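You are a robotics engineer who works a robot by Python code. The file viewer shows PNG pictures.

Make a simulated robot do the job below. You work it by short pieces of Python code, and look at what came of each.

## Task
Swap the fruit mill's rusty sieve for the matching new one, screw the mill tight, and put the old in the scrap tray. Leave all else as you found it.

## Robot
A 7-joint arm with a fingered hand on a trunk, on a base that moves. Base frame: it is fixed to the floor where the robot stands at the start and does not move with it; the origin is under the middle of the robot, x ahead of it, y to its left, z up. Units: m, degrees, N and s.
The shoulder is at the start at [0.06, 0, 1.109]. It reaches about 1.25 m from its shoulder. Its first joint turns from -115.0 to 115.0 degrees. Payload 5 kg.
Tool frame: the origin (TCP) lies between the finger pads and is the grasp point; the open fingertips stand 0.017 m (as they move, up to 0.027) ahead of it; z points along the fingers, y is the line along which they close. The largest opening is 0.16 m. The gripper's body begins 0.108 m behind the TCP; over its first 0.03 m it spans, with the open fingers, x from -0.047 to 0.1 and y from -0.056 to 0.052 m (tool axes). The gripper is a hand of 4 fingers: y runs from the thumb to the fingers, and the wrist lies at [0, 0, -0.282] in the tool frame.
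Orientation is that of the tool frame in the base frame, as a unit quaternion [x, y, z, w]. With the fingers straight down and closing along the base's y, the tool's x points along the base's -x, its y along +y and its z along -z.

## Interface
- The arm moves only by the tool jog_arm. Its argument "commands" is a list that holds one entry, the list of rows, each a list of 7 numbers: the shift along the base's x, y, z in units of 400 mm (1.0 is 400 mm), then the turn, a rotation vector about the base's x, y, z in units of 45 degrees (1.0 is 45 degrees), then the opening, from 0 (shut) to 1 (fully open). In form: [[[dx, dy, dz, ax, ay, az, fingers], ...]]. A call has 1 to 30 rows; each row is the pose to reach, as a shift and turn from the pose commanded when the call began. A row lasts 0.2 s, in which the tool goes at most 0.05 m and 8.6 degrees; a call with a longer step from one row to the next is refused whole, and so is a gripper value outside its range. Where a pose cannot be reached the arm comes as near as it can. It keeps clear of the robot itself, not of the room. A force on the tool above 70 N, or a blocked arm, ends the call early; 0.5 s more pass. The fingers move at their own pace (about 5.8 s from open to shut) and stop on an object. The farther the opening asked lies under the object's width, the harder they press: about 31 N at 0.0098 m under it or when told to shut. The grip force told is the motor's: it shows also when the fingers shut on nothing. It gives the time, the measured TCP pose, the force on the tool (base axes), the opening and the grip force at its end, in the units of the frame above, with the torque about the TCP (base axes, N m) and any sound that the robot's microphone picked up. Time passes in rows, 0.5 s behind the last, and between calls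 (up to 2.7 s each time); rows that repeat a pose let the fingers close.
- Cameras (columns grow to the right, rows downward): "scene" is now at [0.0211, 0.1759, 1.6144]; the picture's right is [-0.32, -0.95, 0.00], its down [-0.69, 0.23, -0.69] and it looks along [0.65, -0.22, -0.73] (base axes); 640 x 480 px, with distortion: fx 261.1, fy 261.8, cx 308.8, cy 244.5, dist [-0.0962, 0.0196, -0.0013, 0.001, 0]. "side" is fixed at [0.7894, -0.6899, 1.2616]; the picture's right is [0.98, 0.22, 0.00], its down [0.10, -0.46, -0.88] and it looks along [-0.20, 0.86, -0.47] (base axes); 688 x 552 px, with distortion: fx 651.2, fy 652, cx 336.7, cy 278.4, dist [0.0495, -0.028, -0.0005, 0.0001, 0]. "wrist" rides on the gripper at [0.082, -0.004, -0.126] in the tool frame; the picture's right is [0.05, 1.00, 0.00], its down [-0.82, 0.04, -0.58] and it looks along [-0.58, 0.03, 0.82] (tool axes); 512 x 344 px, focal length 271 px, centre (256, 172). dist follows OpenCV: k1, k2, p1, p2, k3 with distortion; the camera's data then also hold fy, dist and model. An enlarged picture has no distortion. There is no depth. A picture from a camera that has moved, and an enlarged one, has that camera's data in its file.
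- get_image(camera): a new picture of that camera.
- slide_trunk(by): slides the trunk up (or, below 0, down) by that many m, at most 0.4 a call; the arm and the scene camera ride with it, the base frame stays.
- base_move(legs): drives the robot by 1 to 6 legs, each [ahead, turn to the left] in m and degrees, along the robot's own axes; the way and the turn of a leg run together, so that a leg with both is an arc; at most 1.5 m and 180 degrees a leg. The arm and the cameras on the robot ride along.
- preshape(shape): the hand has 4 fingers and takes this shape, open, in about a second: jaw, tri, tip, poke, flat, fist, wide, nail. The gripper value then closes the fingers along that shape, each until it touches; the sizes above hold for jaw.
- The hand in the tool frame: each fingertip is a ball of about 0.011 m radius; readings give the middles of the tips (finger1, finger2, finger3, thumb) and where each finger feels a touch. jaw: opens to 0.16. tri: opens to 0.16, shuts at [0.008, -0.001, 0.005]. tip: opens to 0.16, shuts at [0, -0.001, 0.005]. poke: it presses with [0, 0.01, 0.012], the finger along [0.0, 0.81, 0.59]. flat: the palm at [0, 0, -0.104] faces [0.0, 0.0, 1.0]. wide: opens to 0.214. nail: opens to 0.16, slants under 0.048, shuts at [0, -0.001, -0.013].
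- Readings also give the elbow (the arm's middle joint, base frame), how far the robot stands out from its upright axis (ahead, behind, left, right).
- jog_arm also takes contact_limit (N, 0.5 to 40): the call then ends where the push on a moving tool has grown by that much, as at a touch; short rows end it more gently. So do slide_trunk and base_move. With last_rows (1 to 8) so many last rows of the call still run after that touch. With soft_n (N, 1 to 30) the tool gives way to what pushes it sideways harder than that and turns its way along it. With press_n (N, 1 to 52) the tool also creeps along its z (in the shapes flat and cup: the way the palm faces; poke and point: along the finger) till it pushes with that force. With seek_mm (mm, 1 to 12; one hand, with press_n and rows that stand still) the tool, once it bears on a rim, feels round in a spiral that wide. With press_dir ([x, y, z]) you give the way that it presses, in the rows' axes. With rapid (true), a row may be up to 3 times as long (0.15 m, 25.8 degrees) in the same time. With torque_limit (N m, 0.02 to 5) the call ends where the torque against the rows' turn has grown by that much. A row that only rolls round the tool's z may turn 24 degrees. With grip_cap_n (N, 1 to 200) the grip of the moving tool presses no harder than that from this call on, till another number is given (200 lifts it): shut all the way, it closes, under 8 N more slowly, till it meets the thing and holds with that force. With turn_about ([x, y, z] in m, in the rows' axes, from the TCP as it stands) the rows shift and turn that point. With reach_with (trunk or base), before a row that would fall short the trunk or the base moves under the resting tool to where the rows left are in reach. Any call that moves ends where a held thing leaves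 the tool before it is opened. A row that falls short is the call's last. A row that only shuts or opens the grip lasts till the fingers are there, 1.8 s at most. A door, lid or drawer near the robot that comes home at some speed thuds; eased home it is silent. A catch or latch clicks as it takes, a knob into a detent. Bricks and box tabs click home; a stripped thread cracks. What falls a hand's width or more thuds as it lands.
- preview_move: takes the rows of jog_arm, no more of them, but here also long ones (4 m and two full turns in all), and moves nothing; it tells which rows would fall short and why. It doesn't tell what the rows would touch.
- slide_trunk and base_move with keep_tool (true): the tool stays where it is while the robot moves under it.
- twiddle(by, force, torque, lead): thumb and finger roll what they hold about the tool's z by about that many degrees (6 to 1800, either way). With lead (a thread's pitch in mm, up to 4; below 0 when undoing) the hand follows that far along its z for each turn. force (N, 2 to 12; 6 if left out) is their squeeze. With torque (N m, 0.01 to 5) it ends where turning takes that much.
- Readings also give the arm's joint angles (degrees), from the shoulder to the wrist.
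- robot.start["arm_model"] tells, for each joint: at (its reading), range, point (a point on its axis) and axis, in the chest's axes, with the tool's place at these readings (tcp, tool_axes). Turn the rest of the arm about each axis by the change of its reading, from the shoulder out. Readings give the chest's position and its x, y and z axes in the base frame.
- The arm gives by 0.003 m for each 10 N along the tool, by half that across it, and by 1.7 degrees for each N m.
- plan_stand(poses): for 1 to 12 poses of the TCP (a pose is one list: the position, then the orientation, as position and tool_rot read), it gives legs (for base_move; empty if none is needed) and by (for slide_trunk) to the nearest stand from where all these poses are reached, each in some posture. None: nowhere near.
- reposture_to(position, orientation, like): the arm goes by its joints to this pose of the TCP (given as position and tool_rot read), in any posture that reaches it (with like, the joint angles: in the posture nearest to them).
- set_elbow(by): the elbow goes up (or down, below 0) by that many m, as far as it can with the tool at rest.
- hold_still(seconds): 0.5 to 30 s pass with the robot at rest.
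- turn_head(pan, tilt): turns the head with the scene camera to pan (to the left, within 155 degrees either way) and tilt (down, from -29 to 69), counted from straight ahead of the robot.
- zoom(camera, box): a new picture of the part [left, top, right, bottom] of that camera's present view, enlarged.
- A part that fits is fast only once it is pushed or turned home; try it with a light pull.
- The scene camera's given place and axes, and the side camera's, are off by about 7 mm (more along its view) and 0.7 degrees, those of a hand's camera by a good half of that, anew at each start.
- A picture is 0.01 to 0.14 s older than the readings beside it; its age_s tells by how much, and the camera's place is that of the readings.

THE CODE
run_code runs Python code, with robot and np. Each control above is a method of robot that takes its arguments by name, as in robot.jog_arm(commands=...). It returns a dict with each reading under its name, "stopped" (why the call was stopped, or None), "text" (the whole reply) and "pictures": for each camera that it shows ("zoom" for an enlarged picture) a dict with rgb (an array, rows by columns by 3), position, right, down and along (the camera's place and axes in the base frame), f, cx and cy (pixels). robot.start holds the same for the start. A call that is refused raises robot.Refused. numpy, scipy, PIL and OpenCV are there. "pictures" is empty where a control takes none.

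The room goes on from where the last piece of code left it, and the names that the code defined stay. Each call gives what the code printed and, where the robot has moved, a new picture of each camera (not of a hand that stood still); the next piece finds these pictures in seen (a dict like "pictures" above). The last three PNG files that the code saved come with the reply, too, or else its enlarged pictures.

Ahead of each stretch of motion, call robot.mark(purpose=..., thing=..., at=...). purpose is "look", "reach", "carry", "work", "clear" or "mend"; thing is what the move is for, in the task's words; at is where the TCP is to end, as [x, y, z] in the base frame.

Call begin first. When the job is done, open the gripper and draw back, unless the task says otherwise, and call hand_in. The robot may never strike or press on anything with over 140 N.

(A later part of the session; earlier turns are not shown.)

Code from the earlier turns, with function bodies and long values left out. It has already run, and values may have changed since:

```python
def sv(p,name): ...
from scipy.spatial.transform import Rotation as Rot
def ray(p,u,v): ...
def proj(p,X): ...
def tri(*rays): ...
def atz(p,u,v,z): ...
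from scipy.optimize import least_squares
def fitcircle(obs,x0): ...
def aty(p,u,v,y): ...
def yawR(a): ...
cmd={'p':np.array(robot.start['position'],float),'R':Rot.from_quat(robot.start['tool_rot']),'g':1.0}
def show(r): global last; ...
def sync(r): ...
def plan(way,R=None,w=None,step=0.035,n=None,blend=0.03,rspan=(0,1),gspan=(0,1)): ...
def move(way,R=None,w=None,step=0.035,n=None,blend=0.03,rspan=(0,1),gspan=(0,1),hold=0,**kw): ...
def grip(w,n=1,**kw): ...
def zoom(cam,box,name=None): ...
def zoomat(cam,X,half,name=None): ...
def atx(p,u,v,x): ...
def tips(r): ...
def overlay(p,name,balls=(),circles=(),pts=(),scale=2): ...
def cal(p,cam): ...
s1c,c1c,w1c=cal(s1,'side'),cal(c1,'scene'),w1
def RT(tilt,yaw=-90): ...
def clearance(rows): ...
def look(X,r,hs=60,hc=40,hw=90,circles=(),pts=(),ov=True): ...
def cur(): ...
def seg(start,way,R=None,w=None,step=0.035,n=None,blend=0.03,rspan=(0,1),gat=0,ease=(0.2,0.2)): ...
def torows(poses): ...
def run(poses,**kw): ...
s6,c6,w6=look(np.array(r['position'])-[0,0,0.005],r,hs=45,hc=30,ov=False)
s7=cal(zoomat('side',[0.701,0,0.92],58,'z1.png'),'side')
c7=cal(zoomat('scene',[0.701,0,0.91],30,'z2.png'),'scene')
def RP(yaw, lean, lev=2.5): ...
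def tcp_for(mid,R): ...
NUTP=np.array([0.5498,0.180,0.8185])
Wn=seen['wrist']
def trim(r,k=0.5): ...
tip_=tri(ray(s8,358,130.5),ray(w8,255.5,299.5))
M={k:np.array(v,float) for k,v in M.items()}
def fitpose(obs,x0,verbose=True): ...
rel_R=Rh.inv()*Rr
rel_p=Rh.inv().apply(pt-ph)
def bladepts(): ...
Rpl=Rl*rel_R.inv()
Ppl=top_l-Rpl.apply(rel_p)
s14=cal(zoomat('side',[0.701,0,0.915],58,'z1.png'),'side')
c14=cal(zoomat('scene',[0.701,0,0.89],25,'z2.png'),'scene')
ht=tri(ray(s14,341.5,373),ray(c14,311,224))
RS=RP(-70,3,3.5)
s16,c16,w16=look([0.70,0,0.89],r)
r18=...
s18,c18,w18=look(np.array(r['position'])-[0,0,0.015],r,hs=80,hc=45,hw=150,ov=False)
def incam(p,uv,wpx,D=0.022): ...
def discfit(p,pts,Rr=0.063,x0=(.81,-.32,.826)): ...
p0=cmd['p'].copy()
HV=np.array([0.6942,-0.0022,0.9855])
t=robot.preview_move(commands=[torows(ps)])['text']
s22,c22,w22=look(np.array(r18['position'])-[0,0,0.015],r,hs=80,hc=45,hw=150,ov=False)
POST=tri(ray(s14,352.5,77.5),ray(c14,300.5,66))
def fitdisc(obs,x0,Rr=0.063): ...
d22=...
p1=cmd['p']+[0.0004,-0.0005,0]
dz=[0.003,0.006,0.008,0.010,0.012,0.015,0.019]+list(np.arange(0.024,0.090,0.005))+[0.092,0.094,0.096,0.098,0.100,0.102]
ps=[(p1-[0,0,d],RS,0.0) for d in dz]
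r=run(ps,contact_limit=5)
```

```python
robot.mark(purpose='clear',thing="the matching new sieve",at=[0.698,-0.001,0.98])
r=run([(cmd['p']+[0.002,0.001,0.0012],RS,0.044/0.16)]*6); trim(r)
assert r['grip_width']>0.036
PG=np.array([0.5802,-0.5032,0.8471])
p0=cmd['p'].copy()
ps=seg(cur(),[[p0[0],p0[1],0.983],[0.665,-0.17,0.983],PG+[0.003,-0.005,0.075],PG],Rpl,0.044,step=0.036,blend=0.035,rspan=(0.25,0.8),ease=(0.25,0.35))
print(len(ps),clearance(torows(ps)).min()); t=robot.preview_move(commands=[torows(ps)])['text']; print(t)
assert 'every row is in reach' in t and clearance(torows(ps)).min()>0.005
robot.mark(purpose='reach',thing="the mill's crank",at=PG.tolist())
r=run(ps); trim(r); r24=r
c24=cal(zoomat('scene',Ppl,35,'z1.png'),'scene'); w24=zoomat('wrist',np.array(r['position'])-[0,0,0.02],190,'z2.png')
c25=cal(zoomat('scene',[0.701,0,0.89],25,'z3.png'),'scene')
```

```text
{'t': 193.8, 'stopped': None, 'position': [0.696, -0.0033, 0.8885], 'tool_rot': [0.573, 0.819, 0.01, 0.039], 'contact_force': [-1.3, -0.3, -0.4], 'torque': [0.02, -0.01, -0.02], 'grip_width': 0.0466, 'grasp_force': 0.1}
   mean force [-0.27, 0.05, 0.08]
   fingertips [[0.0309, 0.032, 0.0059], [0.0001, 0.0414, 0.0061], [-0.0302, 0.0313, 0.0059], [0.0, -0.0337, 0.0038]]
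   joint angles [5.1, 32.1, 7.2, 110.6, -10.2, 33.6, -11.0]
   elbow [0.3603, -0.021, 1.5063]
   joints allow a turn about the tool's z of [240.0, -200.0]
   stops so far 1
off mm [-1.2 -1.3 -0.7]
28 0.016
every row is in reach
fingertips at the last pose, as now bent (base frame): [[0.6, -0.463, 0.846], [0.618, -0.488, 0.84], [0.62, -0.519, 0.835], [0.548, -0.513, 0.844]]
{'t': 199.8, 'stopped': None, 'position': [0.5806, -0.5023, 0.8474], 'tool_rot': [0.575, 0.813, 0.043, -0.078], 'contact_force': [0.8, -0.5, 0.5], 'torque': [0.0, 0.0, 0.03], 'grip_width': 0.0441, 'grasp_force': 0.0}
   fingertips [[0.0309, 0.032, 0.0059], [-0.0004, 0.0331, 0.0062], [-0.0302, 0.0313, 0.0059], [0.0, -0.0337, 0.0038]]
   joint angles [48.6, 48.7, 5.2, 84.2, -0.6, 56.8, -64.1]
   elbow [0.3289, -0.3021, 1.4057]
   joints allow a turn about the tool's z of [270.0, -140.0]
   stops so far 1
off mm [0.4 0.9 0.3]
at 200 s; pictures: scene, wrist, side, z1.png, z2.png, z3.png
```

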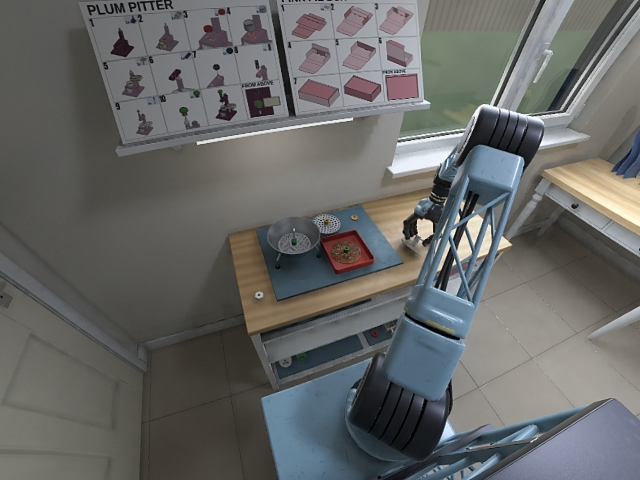

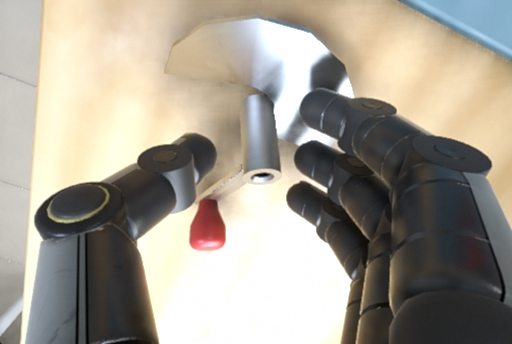

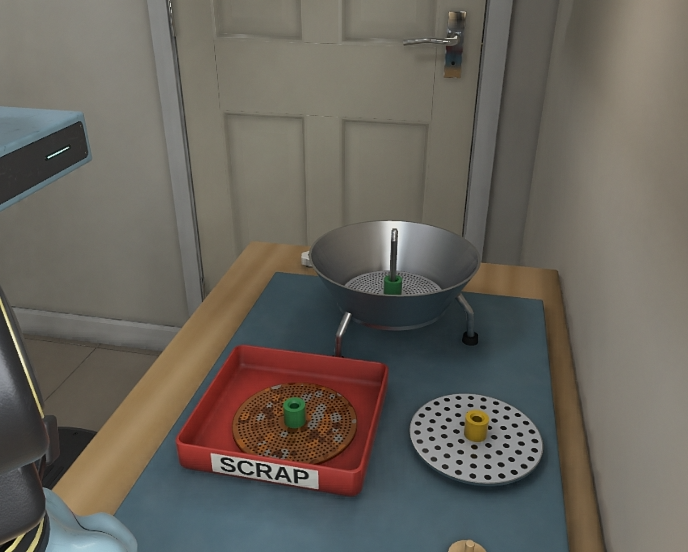

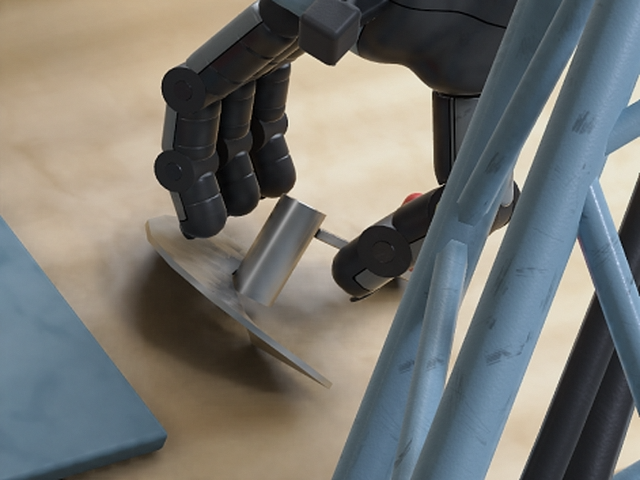

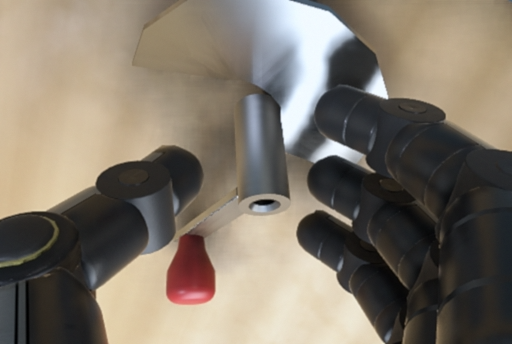

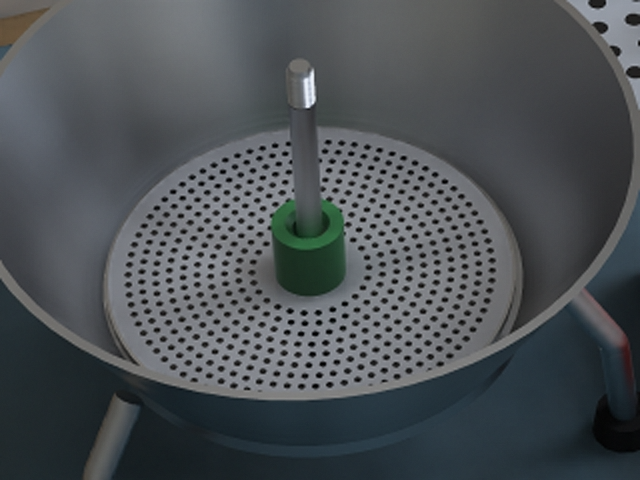

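```python
p=cmd['p']+[0,-0.0005,0]
r=run([(p,Rpl,0.0)]*7,grip_cap_n=20); r26=r
c26=cal(zoomat('scene',Ppl,35,'z1.png'),'scene'); w26=zoomat('wrist',np.array(r['position'])-[0,0,0.02],190,'z2.png')
```

```text
{'t': 203.7, 'stopped': None, 'position': [0.5805, -0.5023, 0.8479], 'tool_rot': [0.574, 0.814, 0.045, -0.077], 'contact_force': [-1.0, -0.1, 1.1], 'torque': [0.03, -0.07, 0.02], 'grip_width': 0.007, 'grasp_force': 19.6}
   mean force [-0.56, 0.27, 0.31]
   fingertips [[0.0302, -0.0053, 0.0028], [-0.001, 0.0237, 0.0082], [-0.0307, 0.001, 0.0026], [0.0008, -0.0131, 0.0017]]
   touch [None, [-0.0012, 0.016, 0.0058], [-0.0238, -0.0028, 0.0142], [0.0018, -0.0048, 0.0028]]
   joint angles [48.7, 48.7, 5.3, 84.3, -0.6, 56.7, -64.2]
   elbow [0.3271, -0.3, 1.4021]
   joints allow a turn about the tool's z of [270.0, -140.0]
   stops so far 1
at 204 s; pictures: scene, wrist, side, z1.png, z2.png
```

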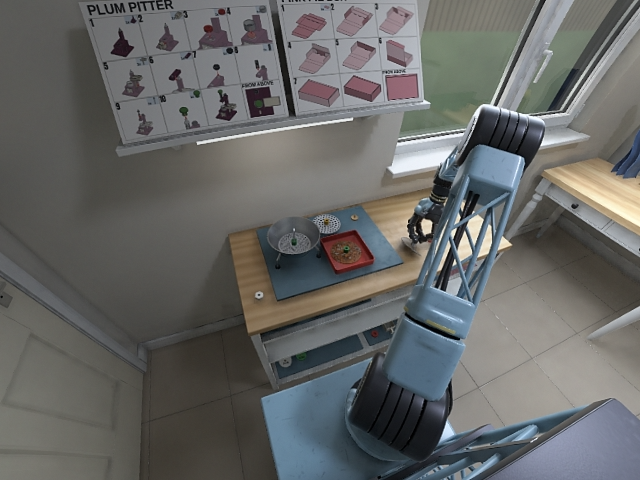

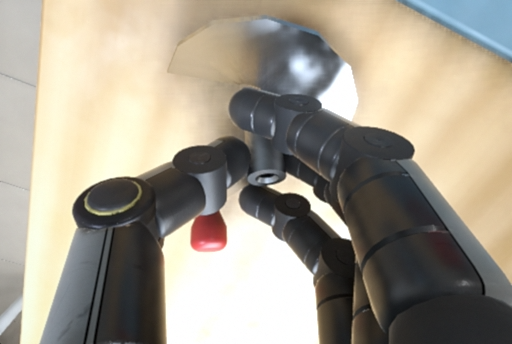

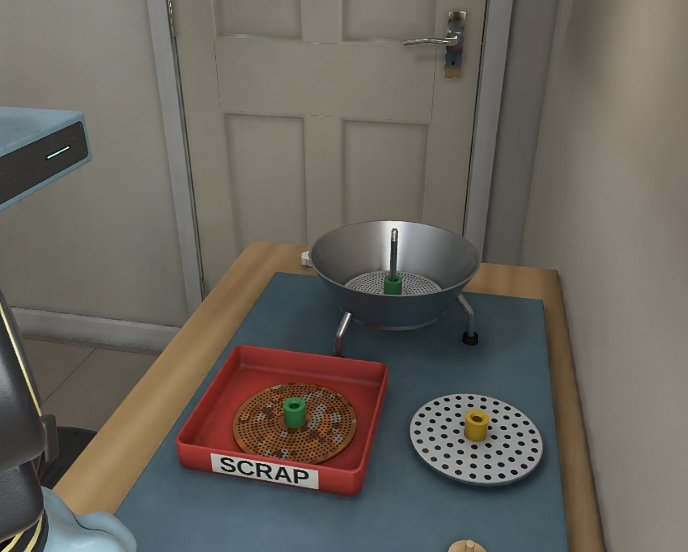

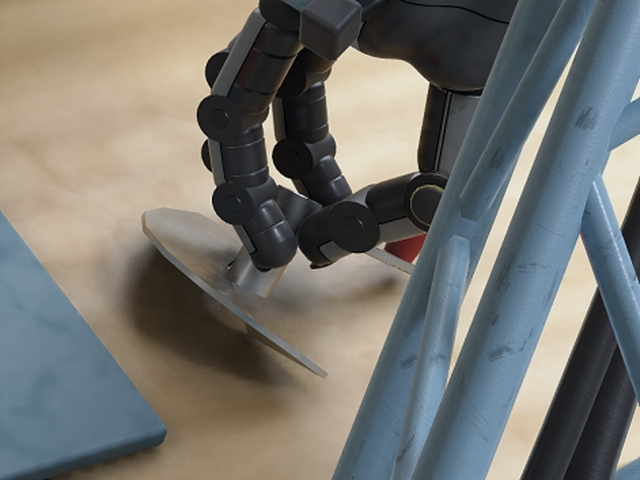

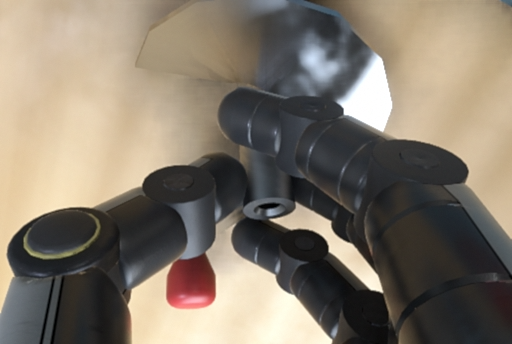

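```python
Rup=Rot.identity()*rel_R.inv()
top_h=np.array([0.7005,0.0,0.9384+0.079])
PH=top_h-Rup.apply(rel_p+[0,0.002,0]); print(PH,Rup.apply([0,0,-0.282]))
p0=cmd['p'].copy()
ps=seg(cur(),[p0+[0,0.01,0.09],[0.62,-0.15,1.02],[0.645,0.0,1.022],PH],Rup,0,step=0.034,blend=0.06,rspan=(0.1,0.75),ease=(0.25,0.35))
print(len(ps),clearance(torows(ps)).min()); t=robot.preview_move(commands=[torows(ps)])['text']; print(t)
assert 'every row is in reach' in t and clearance(torows(ps)).min()>0.015
robot.mark(purpose='carry',thing="the mill's crank",at=(PH-[0,0,0.079]).tolist())
r=run(ps); trim(r); r27=r
s27,c27,w27=look([0.70,0,0.978],r,hs=62,hc=32,hw=190,ov=False)
```

```text
[ 0.69289889 -0.0024768   1.00819864] [-0.09690611  0.10375907  0.24365398]
28 0.087
every row is in reach
fingertips at the last pose, as now bent (base frame): [[0.676, 0.017, 0.991], [0.715, 0.008, 1.004], [0.708, -0.025, 1.02], [0.682, -0.01, 1.005]]
{'t': 209.8, 'stopped': None, 'position': [0.6917, -0.0019, 1.0064], 'tool_rot': [0.469, 0.843, -0.08, 0.25], 'contact_force': [-0.8, -0.4, -1.3], 'torque': [0.01, 0.0, 0.03], 'grip_width': 0.0046, 'grasp_force': 20.4}
   fingertips [[0.0299, -0.0056, 0.0018], [-0.0001, 0.0228, 0.0068], [-0.0298, 0.0004, 0.0018], [-0.0001, -0.0144, 0.0028]]
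   touch [None, [-0.0002, 0.0153, 0.0053], [-0.0245, -0.0031, 0.0144], [0.0002, -0.0049, 0.0038]]
   joint angles [-14.2, 19.2, -4.0, 119.0, -47.2, 33.6, 17.0]
   elbow [0.2603, 0.0465, 1.5636]
   joints allow a turn about the tool's z of [250.0, -200.0]
   stops so far 1
off mm [-1.2  0.6 -1.8]
at 210 s; pictures: scene, wrist, side, z1.png, z2.png, z3.png
```

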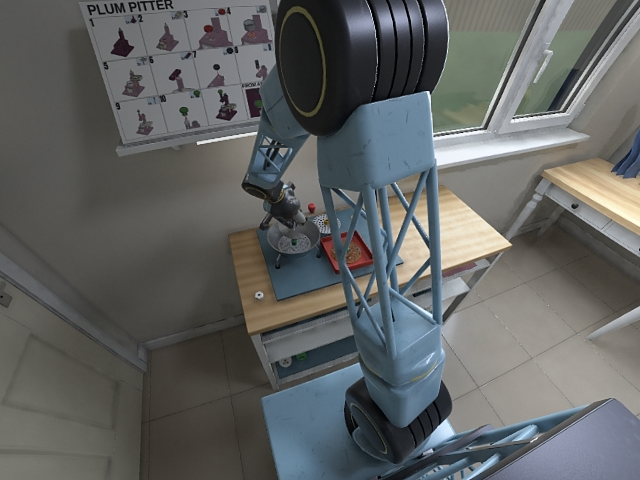

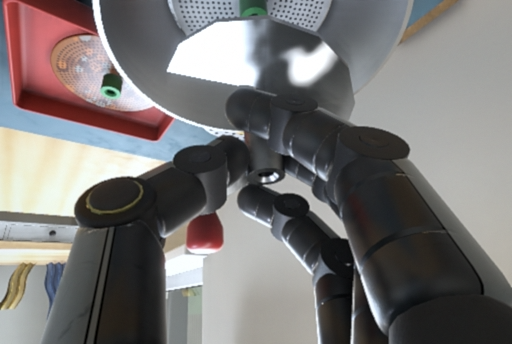

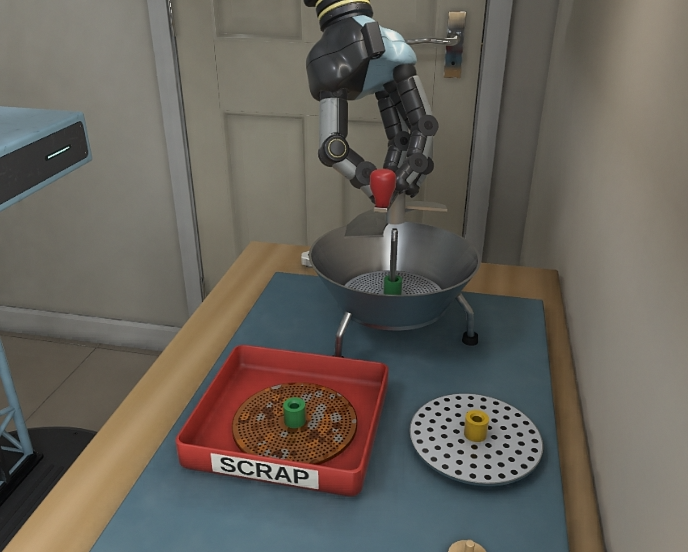

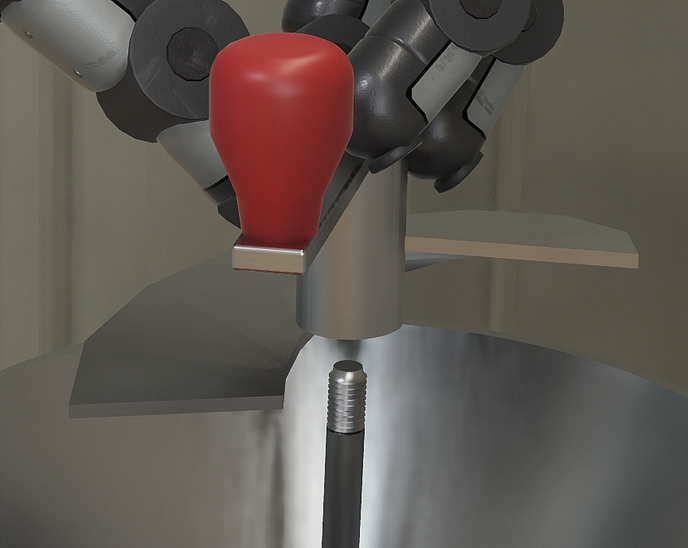

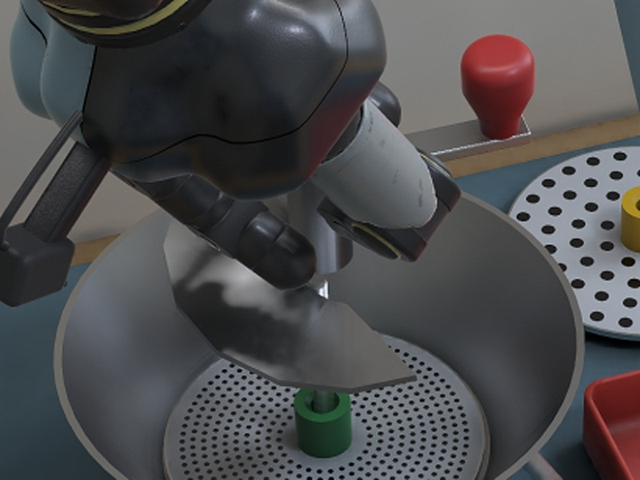

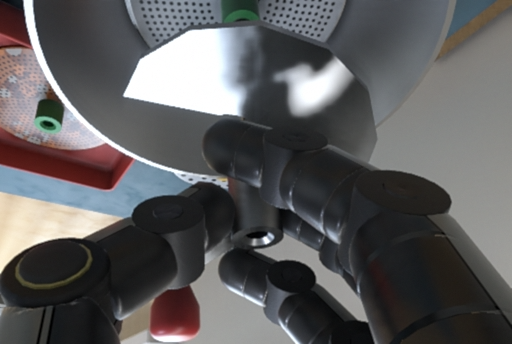

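```python
o27=[(s27,dict(cl=(233,245),cr=(306,247),lo=(69,405),lob=(69,418),li=(283,394),lib=(283,408),ho=(638,253),hob=(638,268),knob=(282,47),bot=(349.5,319))),
     (c27,dict(cl=(530,133),cr=(521,116),knob=(499,47),lo=(415,377),bot=(323,254)))]
pt27,R27=fitpose(o27,np.r_[0.70,0,1.01,0,0,0])
_=fitpose(o27+[(w27,dict(lo=(123,96),top=(257.5,237.5)))],np.r_[0.70,0,1.01,0,0,0])
o7=[(s7,dict(cl=(247,391),cr=(322,398),knob=(297,196),top=(349,177),ho=(634,339),hob=(634,353),bot=(340,402))),(c7,dict(cl=(522,150),cr=(516,135),knob=(494,64),top=(308,169),ho=(265,127),bot=(312.5,270)))]
pt7,R7=fitpose(o7,np.r_[0.70,0,0.94,0,0,0])
print(tri(ray(s27,349.5,319),ray(c27,323,254)),'post',POST, aty(s27,348.5,365.5,-0.0005))
allp=np.array([pt27+R27.apply(v) for v in list(M.values())])
b27=pt27+R27.apply(M['bot'])
overlay(s27,'z1.png',pts=allp,circles=[(b27,0.011)]); overlay(c27,'z2.png',pts=list(allp)+[POST[0]],circles=[(b27,0.011)])
```

```text
res mm [ 1.  -0.1 -0.6  0.6 -0.  -0.9 -0.1 -0.8  1.2  0.3  1.1  0.2 -0.2 -0.2
 -0.4 -0.4  0.7 -1.8 -0.2  0.7  0.1  0.9 -0.1 -0.7  0.7  0.6  0.2  0.3
  0.4  0.9]
top [ 0.7006 -0.0012  1.0166] rotvec deg [-2.8 -0.8 -3.4] axis [-0.013  0.049  0.999] bot [ 0.7013 -0.0037  0.9652]
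res mm [ 1.1 -0.1 -0.6  0.6 -0.3 -0.6 -0.3 -0.5  0.9  0.4  0.8  0.3 -0.4 -0.3
 -0.6 -0.4  0.7 -1.8 -0.5  0.8  0.1  0.8 -0.1 -0.7  0.7  0.6  0.6  0.4
  0.5  1.1  0.8 -0.3  2.4  1.6]
top [ 0.7003 -0.0012  1.0165] rotvec deg [-2.8 -0.9 -3.1] axis [-0.014  0.05   0.999] bot [ 0.701  -0.0038  0.9651]
res mm [ 1.   0.2 -0.8  0.2  0.4 -0.8  0.6 -0.8  0.1  0.1 -0.1 -0.   0.3 -0.2
  0.5  0.5 -1.4 -1.9  1.4  1.2  0.   0.4  0.3  0.1  0.3  0.8]
top [ 7.014e-01 -9.000e-04  9.387e-01] rotvec deg [ 0.1 -0.  -0.3] axis [-0.001 -0.002  1.   ] bot [ 7.015e-01 -8.000e-04  8.872e-01]
(array([ 0.7016, -0.0036,  0.966 ]), [0.0002, 0.0002]) post (array([ 7.012e-01, -5.000e-04,  9.543e-01]), [0.0004, 0.0004]) [ 7.013e-01 -5.000e-04  9.540e-01]
at 210 s; pictures: z1.png, z2.png
```

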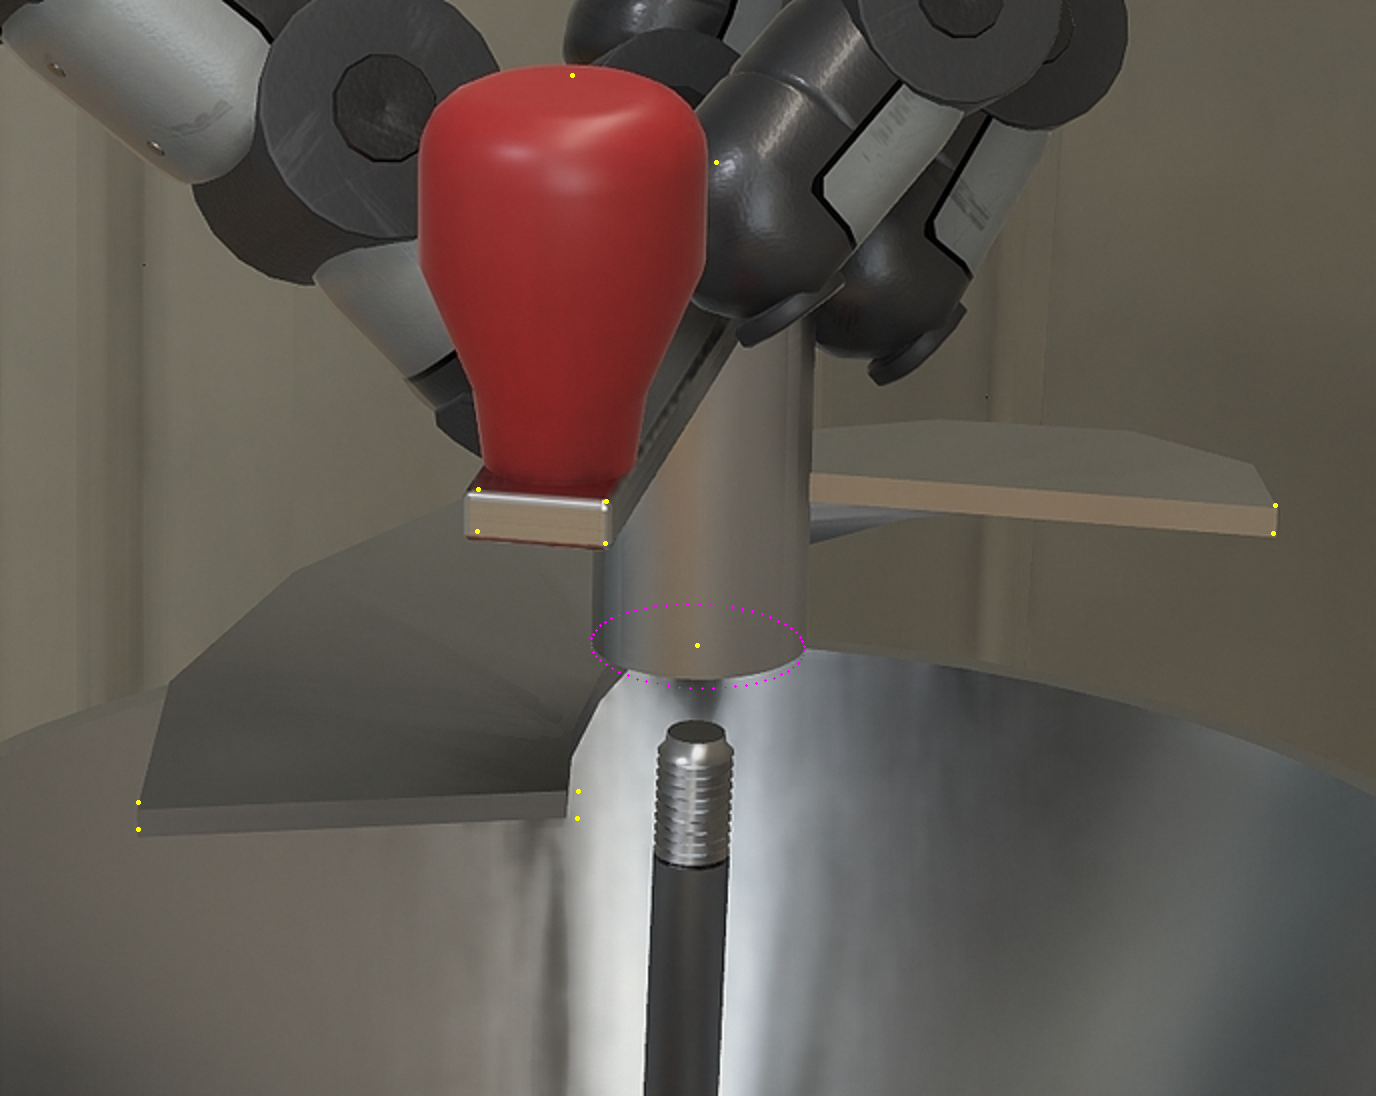

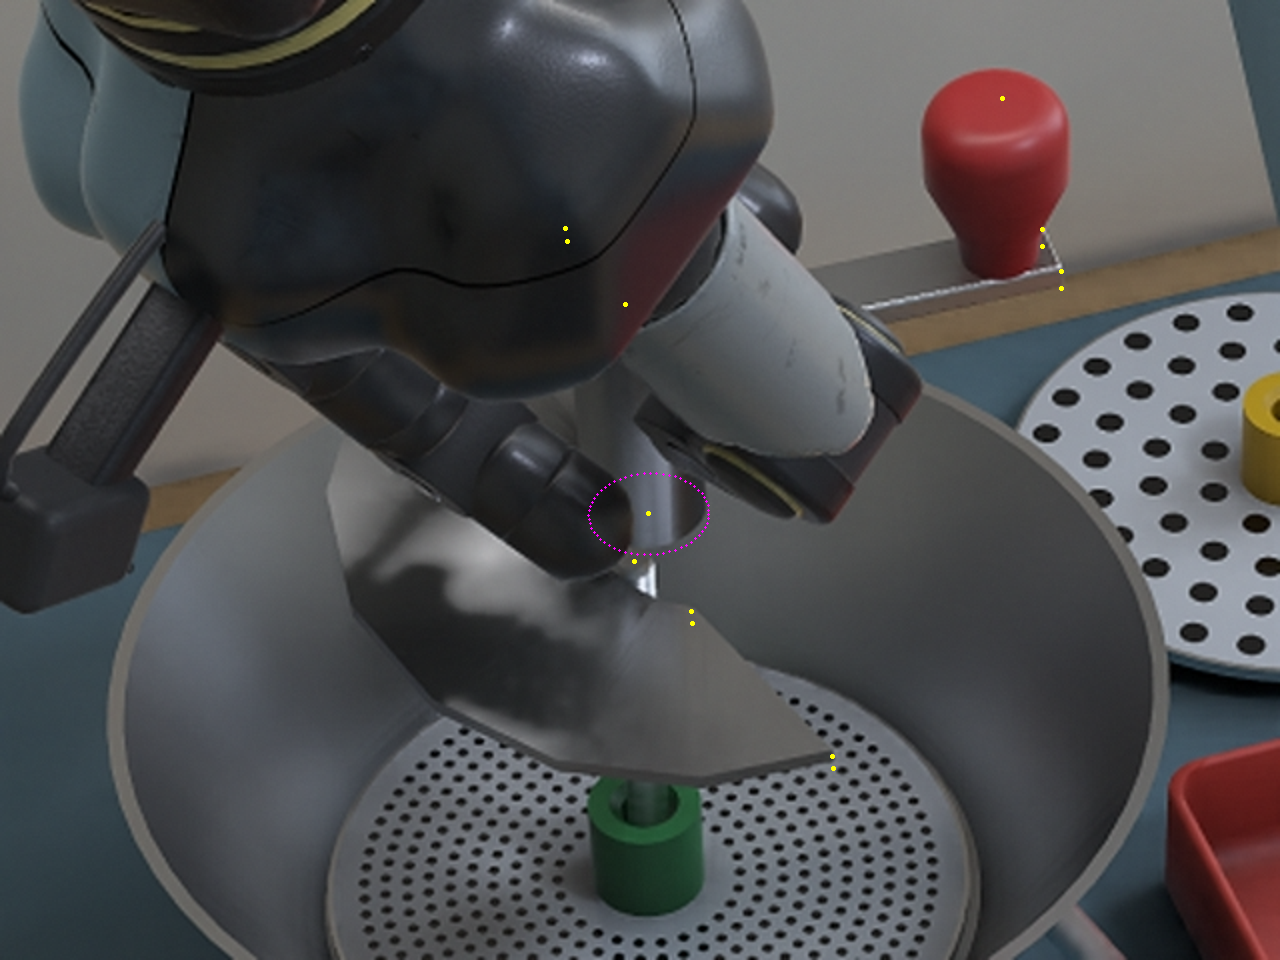

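```python
dR=R27.inv()
b=np.array([0.7014,-0.0036,0.9657]); lever=np.array(r27['position'])+[0.0013,-0.0005,0.0005]-b
shift=np.array([-0.0002,0.0031,0])+dR.apply(lever)-lever; print(shift)
p1=cmd['p']+shift; R1=dR*cmd['R']
ps=seg(cur(),[p1-[0,0,0.006]],R1,0,n=3,ease=(0.1,0.1))
dz=[0.009,0.011,0.013,0.016,0.020]+list(np.arange(0.025,0.071,0.005))+[0.074,0.077,0.079,0.081,0.083]
ps+=[(p1-[0,0,d],R1,0.0) for d in dz]; print(len(ps))
robot.mark(purpose='carry',thing="the mill's crank",at=(p1-[0,0,0.0785]).tolist())
r=run(ps,contact_limit=6); r28=r
s28,c28,w28=look([0.70,0,0.925],r,ov=False,circles=[(pt7,0.011)])
```

```text
[0.00040449 0.00063297 0.00011664]
23
{'t': 214.9, 'stopped': "stopped in row 23: the force on the tool changed by as much as was asked; the commanded pose now lies on the row's line, as far along as the tool got", 'position': [0.6945, -0.0024, 0.9297], 'tool_rot': [0.449, 0.861, -0.057, 0.233], 'contact_force': [0.2, 0.7, -0.4], 'torque': [-0.02, 0.04, 0.05], 'grip_width': 0.0045, 'grasp_force': 19.9}
   fingertips [[0.0299, -0.0056, 0.0018], [-0.0001, 0.0228, 0.0068], [-0.0298, 0.0004, 0.0018], [0.0002, -0.0148, 0.0047]]
   touch [None, [0.0, 0.0153, 0.0058], [-0.0237, -0.0044, 0.0142], [0.0008, -0.0055, 0.0053]]
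   joint angles [-13.8, 25.4, -5.6, 121.4, -52.5, 23.7, 21.2]
   elbow [0.307, 0.0573, 1.5403]
   joints allow a turn about the tool's z of [260.0, -210.0]
   stops so far 1
   stopped in row 23 the force on the tool changed by as much as was asked; the commanded pose now lies on the row's line, as far along as the tool got
at 215 s; pictures: scene, wrist, side, z1.png, z2.png, z3.png
```

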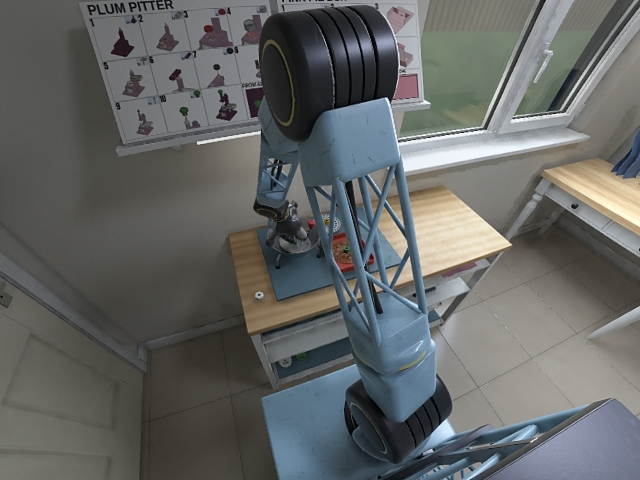

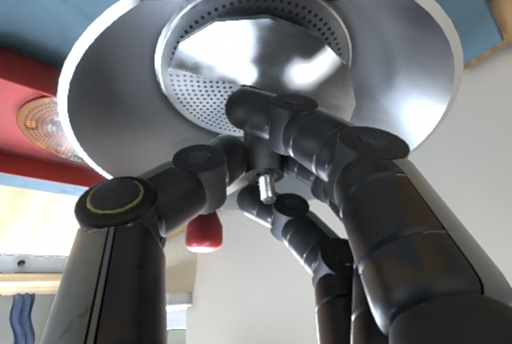

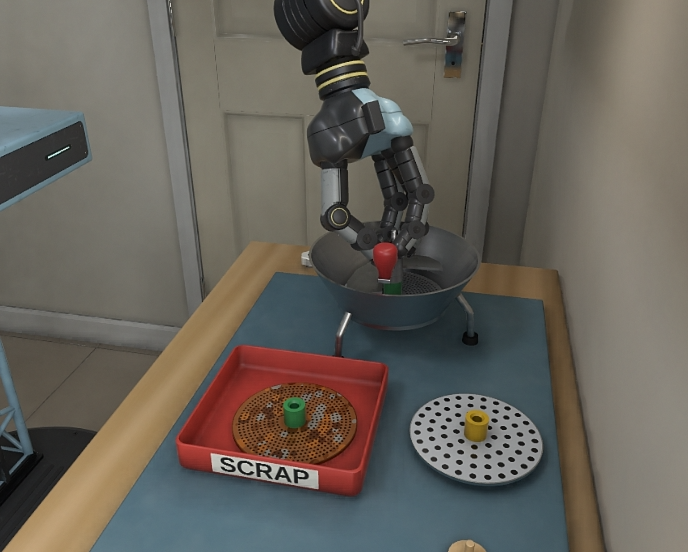

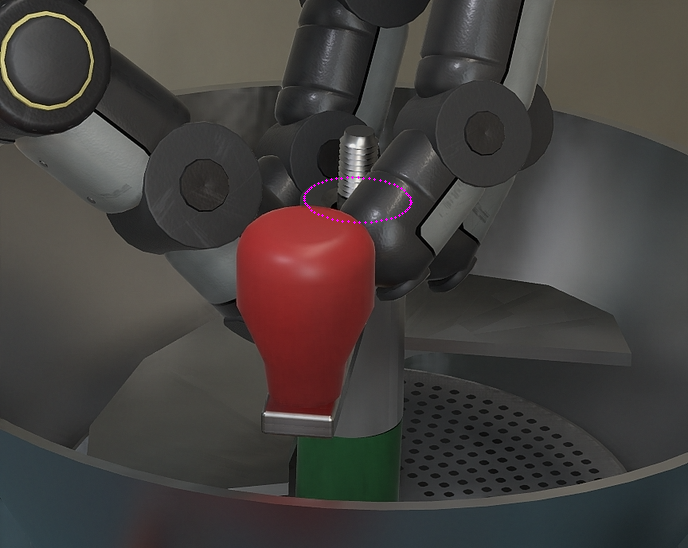

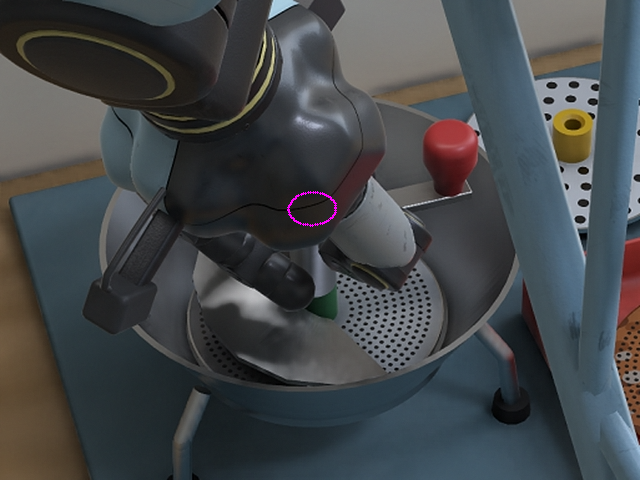

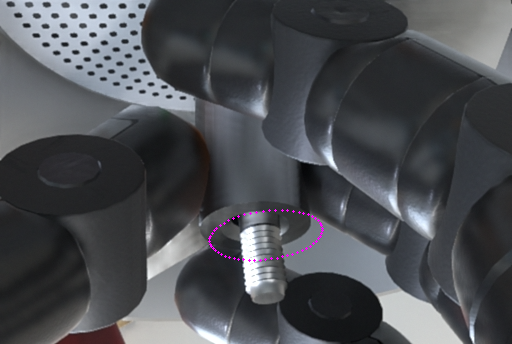

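```python
print('nut from wrist',atz(Wn,274.5,47.5,0.8195))
robot.mark(purpose='clear',thing="the mill's crank",at=[0.67,0.03,0.985])
r=run([(cmd['p'].copy(),cmd['R'],0.046/0.16)]); trim(r)
assert r['grip_width']>0.04
p0=cmd['p'].copy()
ps=seg(cur(),[p0+[-0.018,0.026,0.06],[0.57,0.165,0.955]],yawR(0),0.07,step=0.028,blend=0.03,rspan=(0.25,1),gat=0.3)
print(len(ps),clearance(torows(ps)).min()); t=robot.preview_move(commands=[torows(ps)])['text']; print(t)
assert 'every row is in reach' in t and clearance(torows(ps)).min()>0.015
r=run(ps); trim(r)
robot.mark(purpose='reach',thing="the mill's nut",at=NUTP.tolist())
r=robot.preshape(shape='tip'); cmd['g']=1.0; show(r); r29=r
s29=cal(zoomat('side',[0.701,0,0.92],58,'z1.png'),'side')
c29=cal(zoomat('scene',[0.55,0.18,0.81],30,'z2.png'),'scene')
w29=zoomat('wrist',[0.55,0.18,0.81],50,'z3.png')
```

```text
nut from wrist [0.5498 0.1806 0.8195]
{'t': 216.8, 'stopped': None, 'position': [0.6927, -0.0021, 0.9308], 'tool_rot': [0.449, 0.861, -0.057, 0.233], 'contact_force': [0.3, 0.6, 0.4], 'torque': [0.01, -0.03, 0.03], 'grip_width': 0.0476, 'grasp_force': 0.0}
   mean force [0.18, 0.47, 0.21]
   fingertips [[0.0297, 0.0332, 0.0054], [0.0006, 0.0387, 0.007], [-0.0308, 0.0333, 0.006], [-0.0003, -0.0355, 0.0041]]
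   joint angles [-13.8, 25.4, -5.7, 121.4, -52.5, 23.6, 21.2]
   elbow [0.307, 0.0573, 1.5403]
   joints allow a turn about the tool's z of [260.0, -210.0]
   stops so far 1
off mm [-1.8  0.3  1.1]
13 0.114
every row is in reach
fingertips at the last pose, as now bent (base frame): [[0.54, 0.199, 0.949], [0.57, 0.205, 0.948], [0.6, 0.199, 0.949], [0.569, 0.13, 0.951]]
{'t': 219.9, 'stopped': None, 'position': [0.5704, 0.1647, 0.9549], 'tool_rot': [0.003, 1.0, 0.001, 0.001], 'contact_force': [0.4, 0.3, -0.5], 'torque': [-0.01, 0.02, -0.02], 'grip_width': 0.0697, 'grasp_force': 0.0}
   fingertips [[0.0296, 0.0444, 0.0067], [0.0002, 0.0451, 0.0067], [-0.0301, 0.0449, 0.006], [-0.0002, -0.0474, 0.004]]
   joint angles [7.2, 21.9, 29.5, 120.9, -16.2, 40.9, -56.9]
   elbow [0.284, -0.0087, 1.5567]
   joints allow a turn about the tool's z of [300.0, -160.0]
   stops so far 1
off mm [ 0.4 -0.3 -0.1]
{'t': 220.8, 'stopped': None, 'position': [0.5701, 0.165, 0.9549], 'tool_rot': [0.003, 1.0, 0.001, 0.0], 'contact_force': [-0.1, 0.1, 0.1], 'torque': [0.01, 0.03, 0.0], 'grip_width': 0.1591, 'grasp_force': 0.2}
   fingertips [[0.0298, 0.123, -0.0126], [-0.0004, 0.0886, 0.0072], [-0.0301, 0.1178, -0.0092], [-0.0002, -0.0918, 0.0046]]
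   joint angles [7.2, 21.9, 29.5, 120.8, -16.1, 40.9, -56.9]
   elbow [0.284, -0.0087, 1.5567]
   stops so far 1
at 221 s; pictures: scene, wrist, side, z1.png, z2.png, z3.png
```

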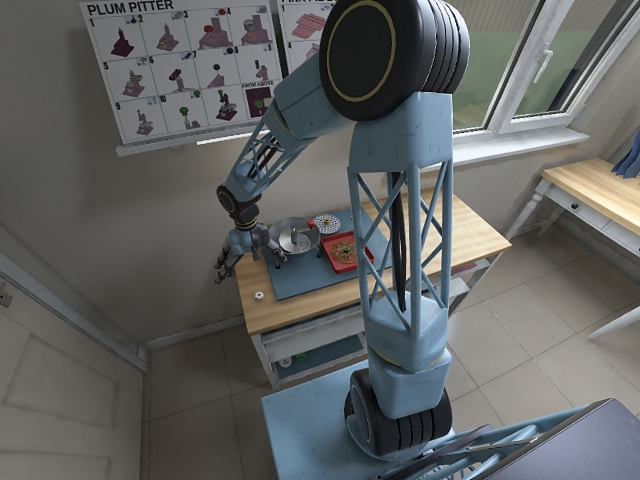

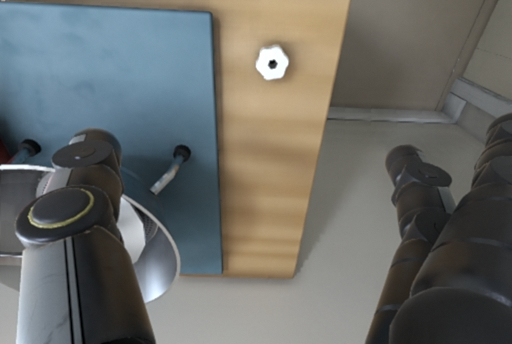

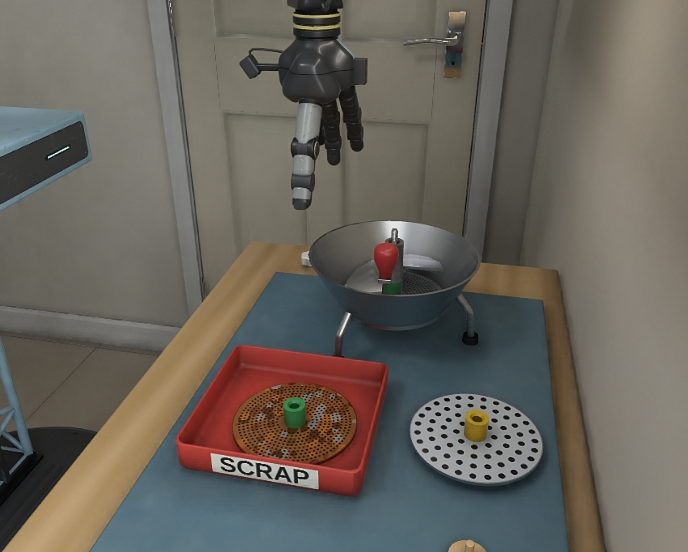

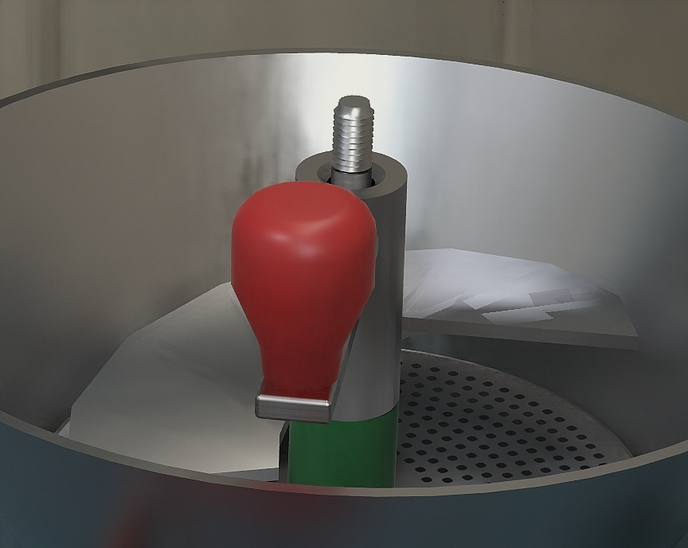

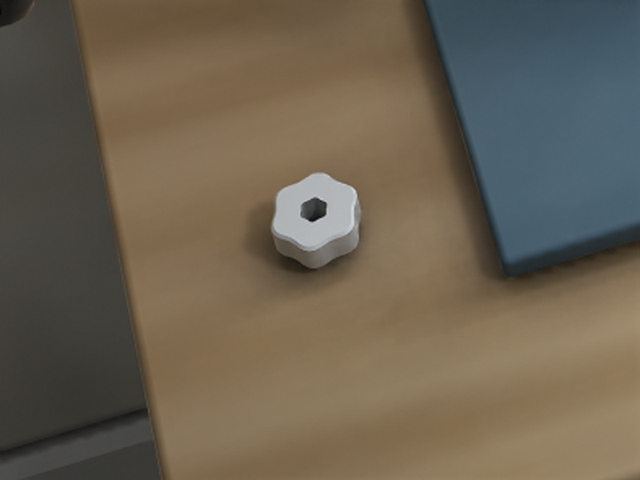

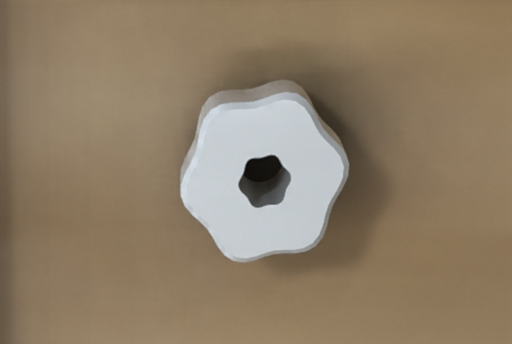

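```python
L=np.array([atz(w29,u,v,0.8185) for u,v in [(348,166),(181,195),(293,93),(237,262),(210,108),(320,247)]]); cN=L.mean(0)
ang=np.degrees(np.angle(np.exp(6j*np.arctan2(L[:,1]-cN[1],L[:,0]-cN[0])).mean()))/6
print(cN,ang,'valley yaw',(ang+30-90)%60, atz(w6,267,196,0.8200))
yw=float((ang+30-90)%60); RN=yawR(yw)
PNu=np.array([0.5498,0.1808,0.8197])
ps=seg(cur(),[[PNu[0],PNu[1],0.90],[PNu[0],PNu[1],0.845]],RN,0.042,n=14,rspan=(0,0.7),ease=(0.3,0.0))
ps+=seg(ps[-1],[PNu],RN,0.042,n=5,ease=(0,0.7))
robot.mark(purpose='reach',thing="the mill's nut",at=PNu.tolist())
r=run(ps); trim(r); r30=r
c30=cal(zoomat('scene',[0.55,0.18,0.81],30,'z2.png'),'scene')
w30=zoomat('wrist',np.array(r['position'])-[0,0,0.005],90); overlay(w30,'z3.png',balls=[(tips(r)[1],0.010),(tips(r)[3],0.012)])
```

```text
[0.54945    0.18071667 0.8185    ] -16.40133146689172 valley yaw 43.59866853310828 [0.5506 0.1818 0.82  ]
{'t': 225.1, 'stopped': None, 'position': [0.5492, 0.1808, 0.8193], 'tool_rot': [-0.371, 0.929, 0.001, -0.001], 'contact_force': [-0.5, -0.2, 0.2], 'torque': [0.01, -0.01, -0.02], 'grip_width': 0.0419, 'grasp_force': 0.0}
   fingertips [[0.0299, 0.1252, -0.0153], [0.0001, 0.0306, 0.0059], [-0.0303, 0.1207, -0.0116], [-0.0007, -0.0336, 0.0035]]
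   joint angles [4.1, 35.7, 29.0, 124.8, -36.6, 28.1, -80.2]
   elbow [0.3792, -0.0025, 1.4936]
   joints allow a turn about the tool's z of [340.0, -120.0]
   stops so far 1
off mm [-0.6  0.  -0.4]
at 225 s; pictures: scene, wrist, side, z2.png, z3.png
```

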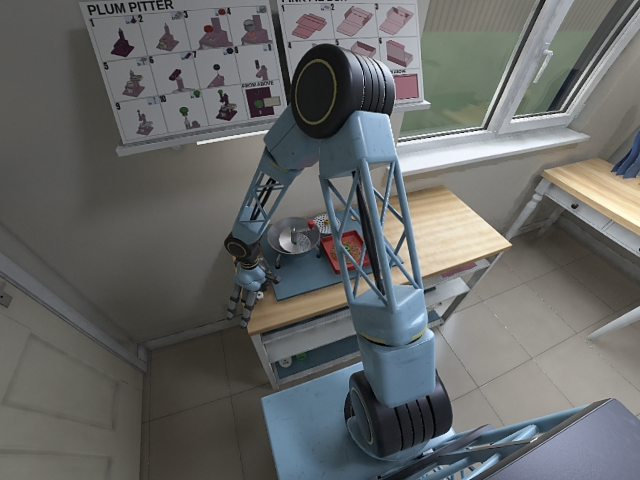

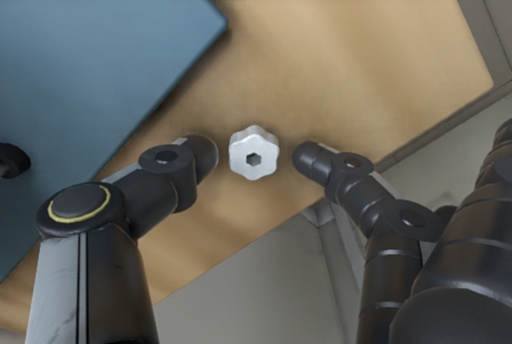

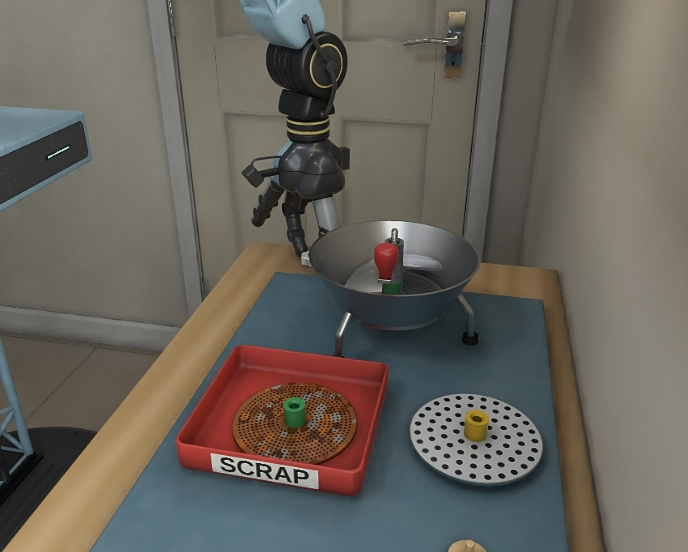

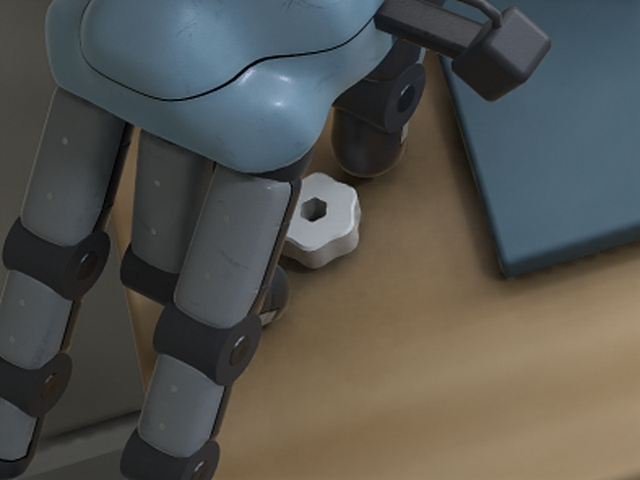

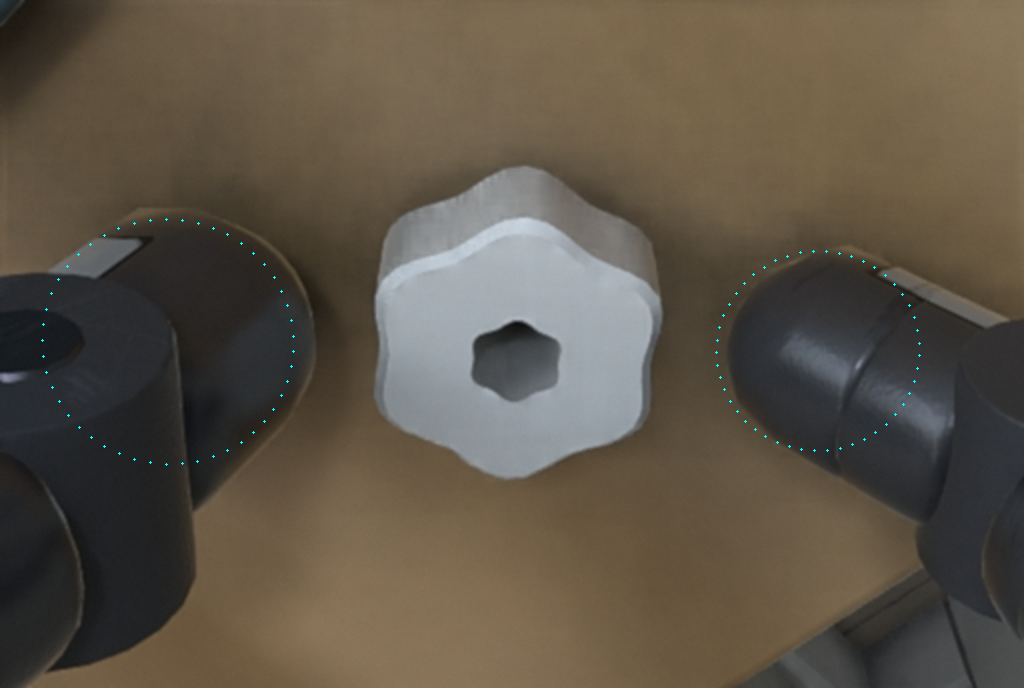

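```python
r=run([(cmd['p'].copy(),cmd['R'],0.0)],grip_cap_n=8); r31=r
assert r['touch'][1] is not None and r['touch'][3] is not None and r['grasp_force']>6
RH=Rot.from_euler('y',-0.7,degrees=True)*yawR(80)
HN2=np.array([0.7000,-0.0003,0.9775])
p0=cmd['p'].copy()
ps=seg(cur(),[[p0[0],p0[1],0.955],[0.62,0.07,0.981],HN2],RH,0,step=0.028,blend=0.06,rspan=(0.15,0.8),ease=(0.3,0.4))
print(len(ps),clearance(torows(ps))); t=robot.preview_move(commands=[torows(ps)])['text']; print(t)
w31=zoomat('wrist',np.array(r['position'])-[0,0,0.005],90,'z1.png')
```

```text
{'t': 226.6, 'stopped': None, 'position': [0.5493, 0.1811, 0.8192], 'tool_rot': [-0.371, 0.929, 0.001, -0.001], 'contact_force': [-0.1, -0.3, 0.9], 'torque': [0.02, -0.03, 0.02], 'grip_width': 0.0273, 'grasp_force': 8.1}
   mean force [-0.18, -0.01, 0.37]
   fingertips [[0.0299, 0.1135, -0.0065], [0.0, 0.0224, 0.0058], [-0.0302, 0.1122, -0.004], [0.0001, -0.0276, 0.0042]]
   touch [None, [0.0009, 0.014, 0.0055], None, [0.0013, -0.0174, 0.0038]]
   joint angles [4.1, 35.7, 28.9, 124.8, -36.6, 28.1, -80.2]
   elbow [0.3849, -0.0039, 1.4918]
   joints allow a turn about the tool's z of [340.0, -120.0]
   stops so far 1
21 [ 0.211  0.206  0.198  0.188  0.176  0.162  0.148  0.133  0.118  0.104
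  0.09   0.076  0.061  0.046  0.033  0.022  0.013  0.007  0.002 -0.001
 -0.002]
every row is in reach
fingertips at the last pose, as now bent (base frame): [[0.582, -0.009, 0.982], [0.678, 0.004, 0.971], [0.595, 0.05, 0.98], [0.726, -0.004, 0.974]]
at 227 s; pictures: scene, wrist, side, z1.png
```

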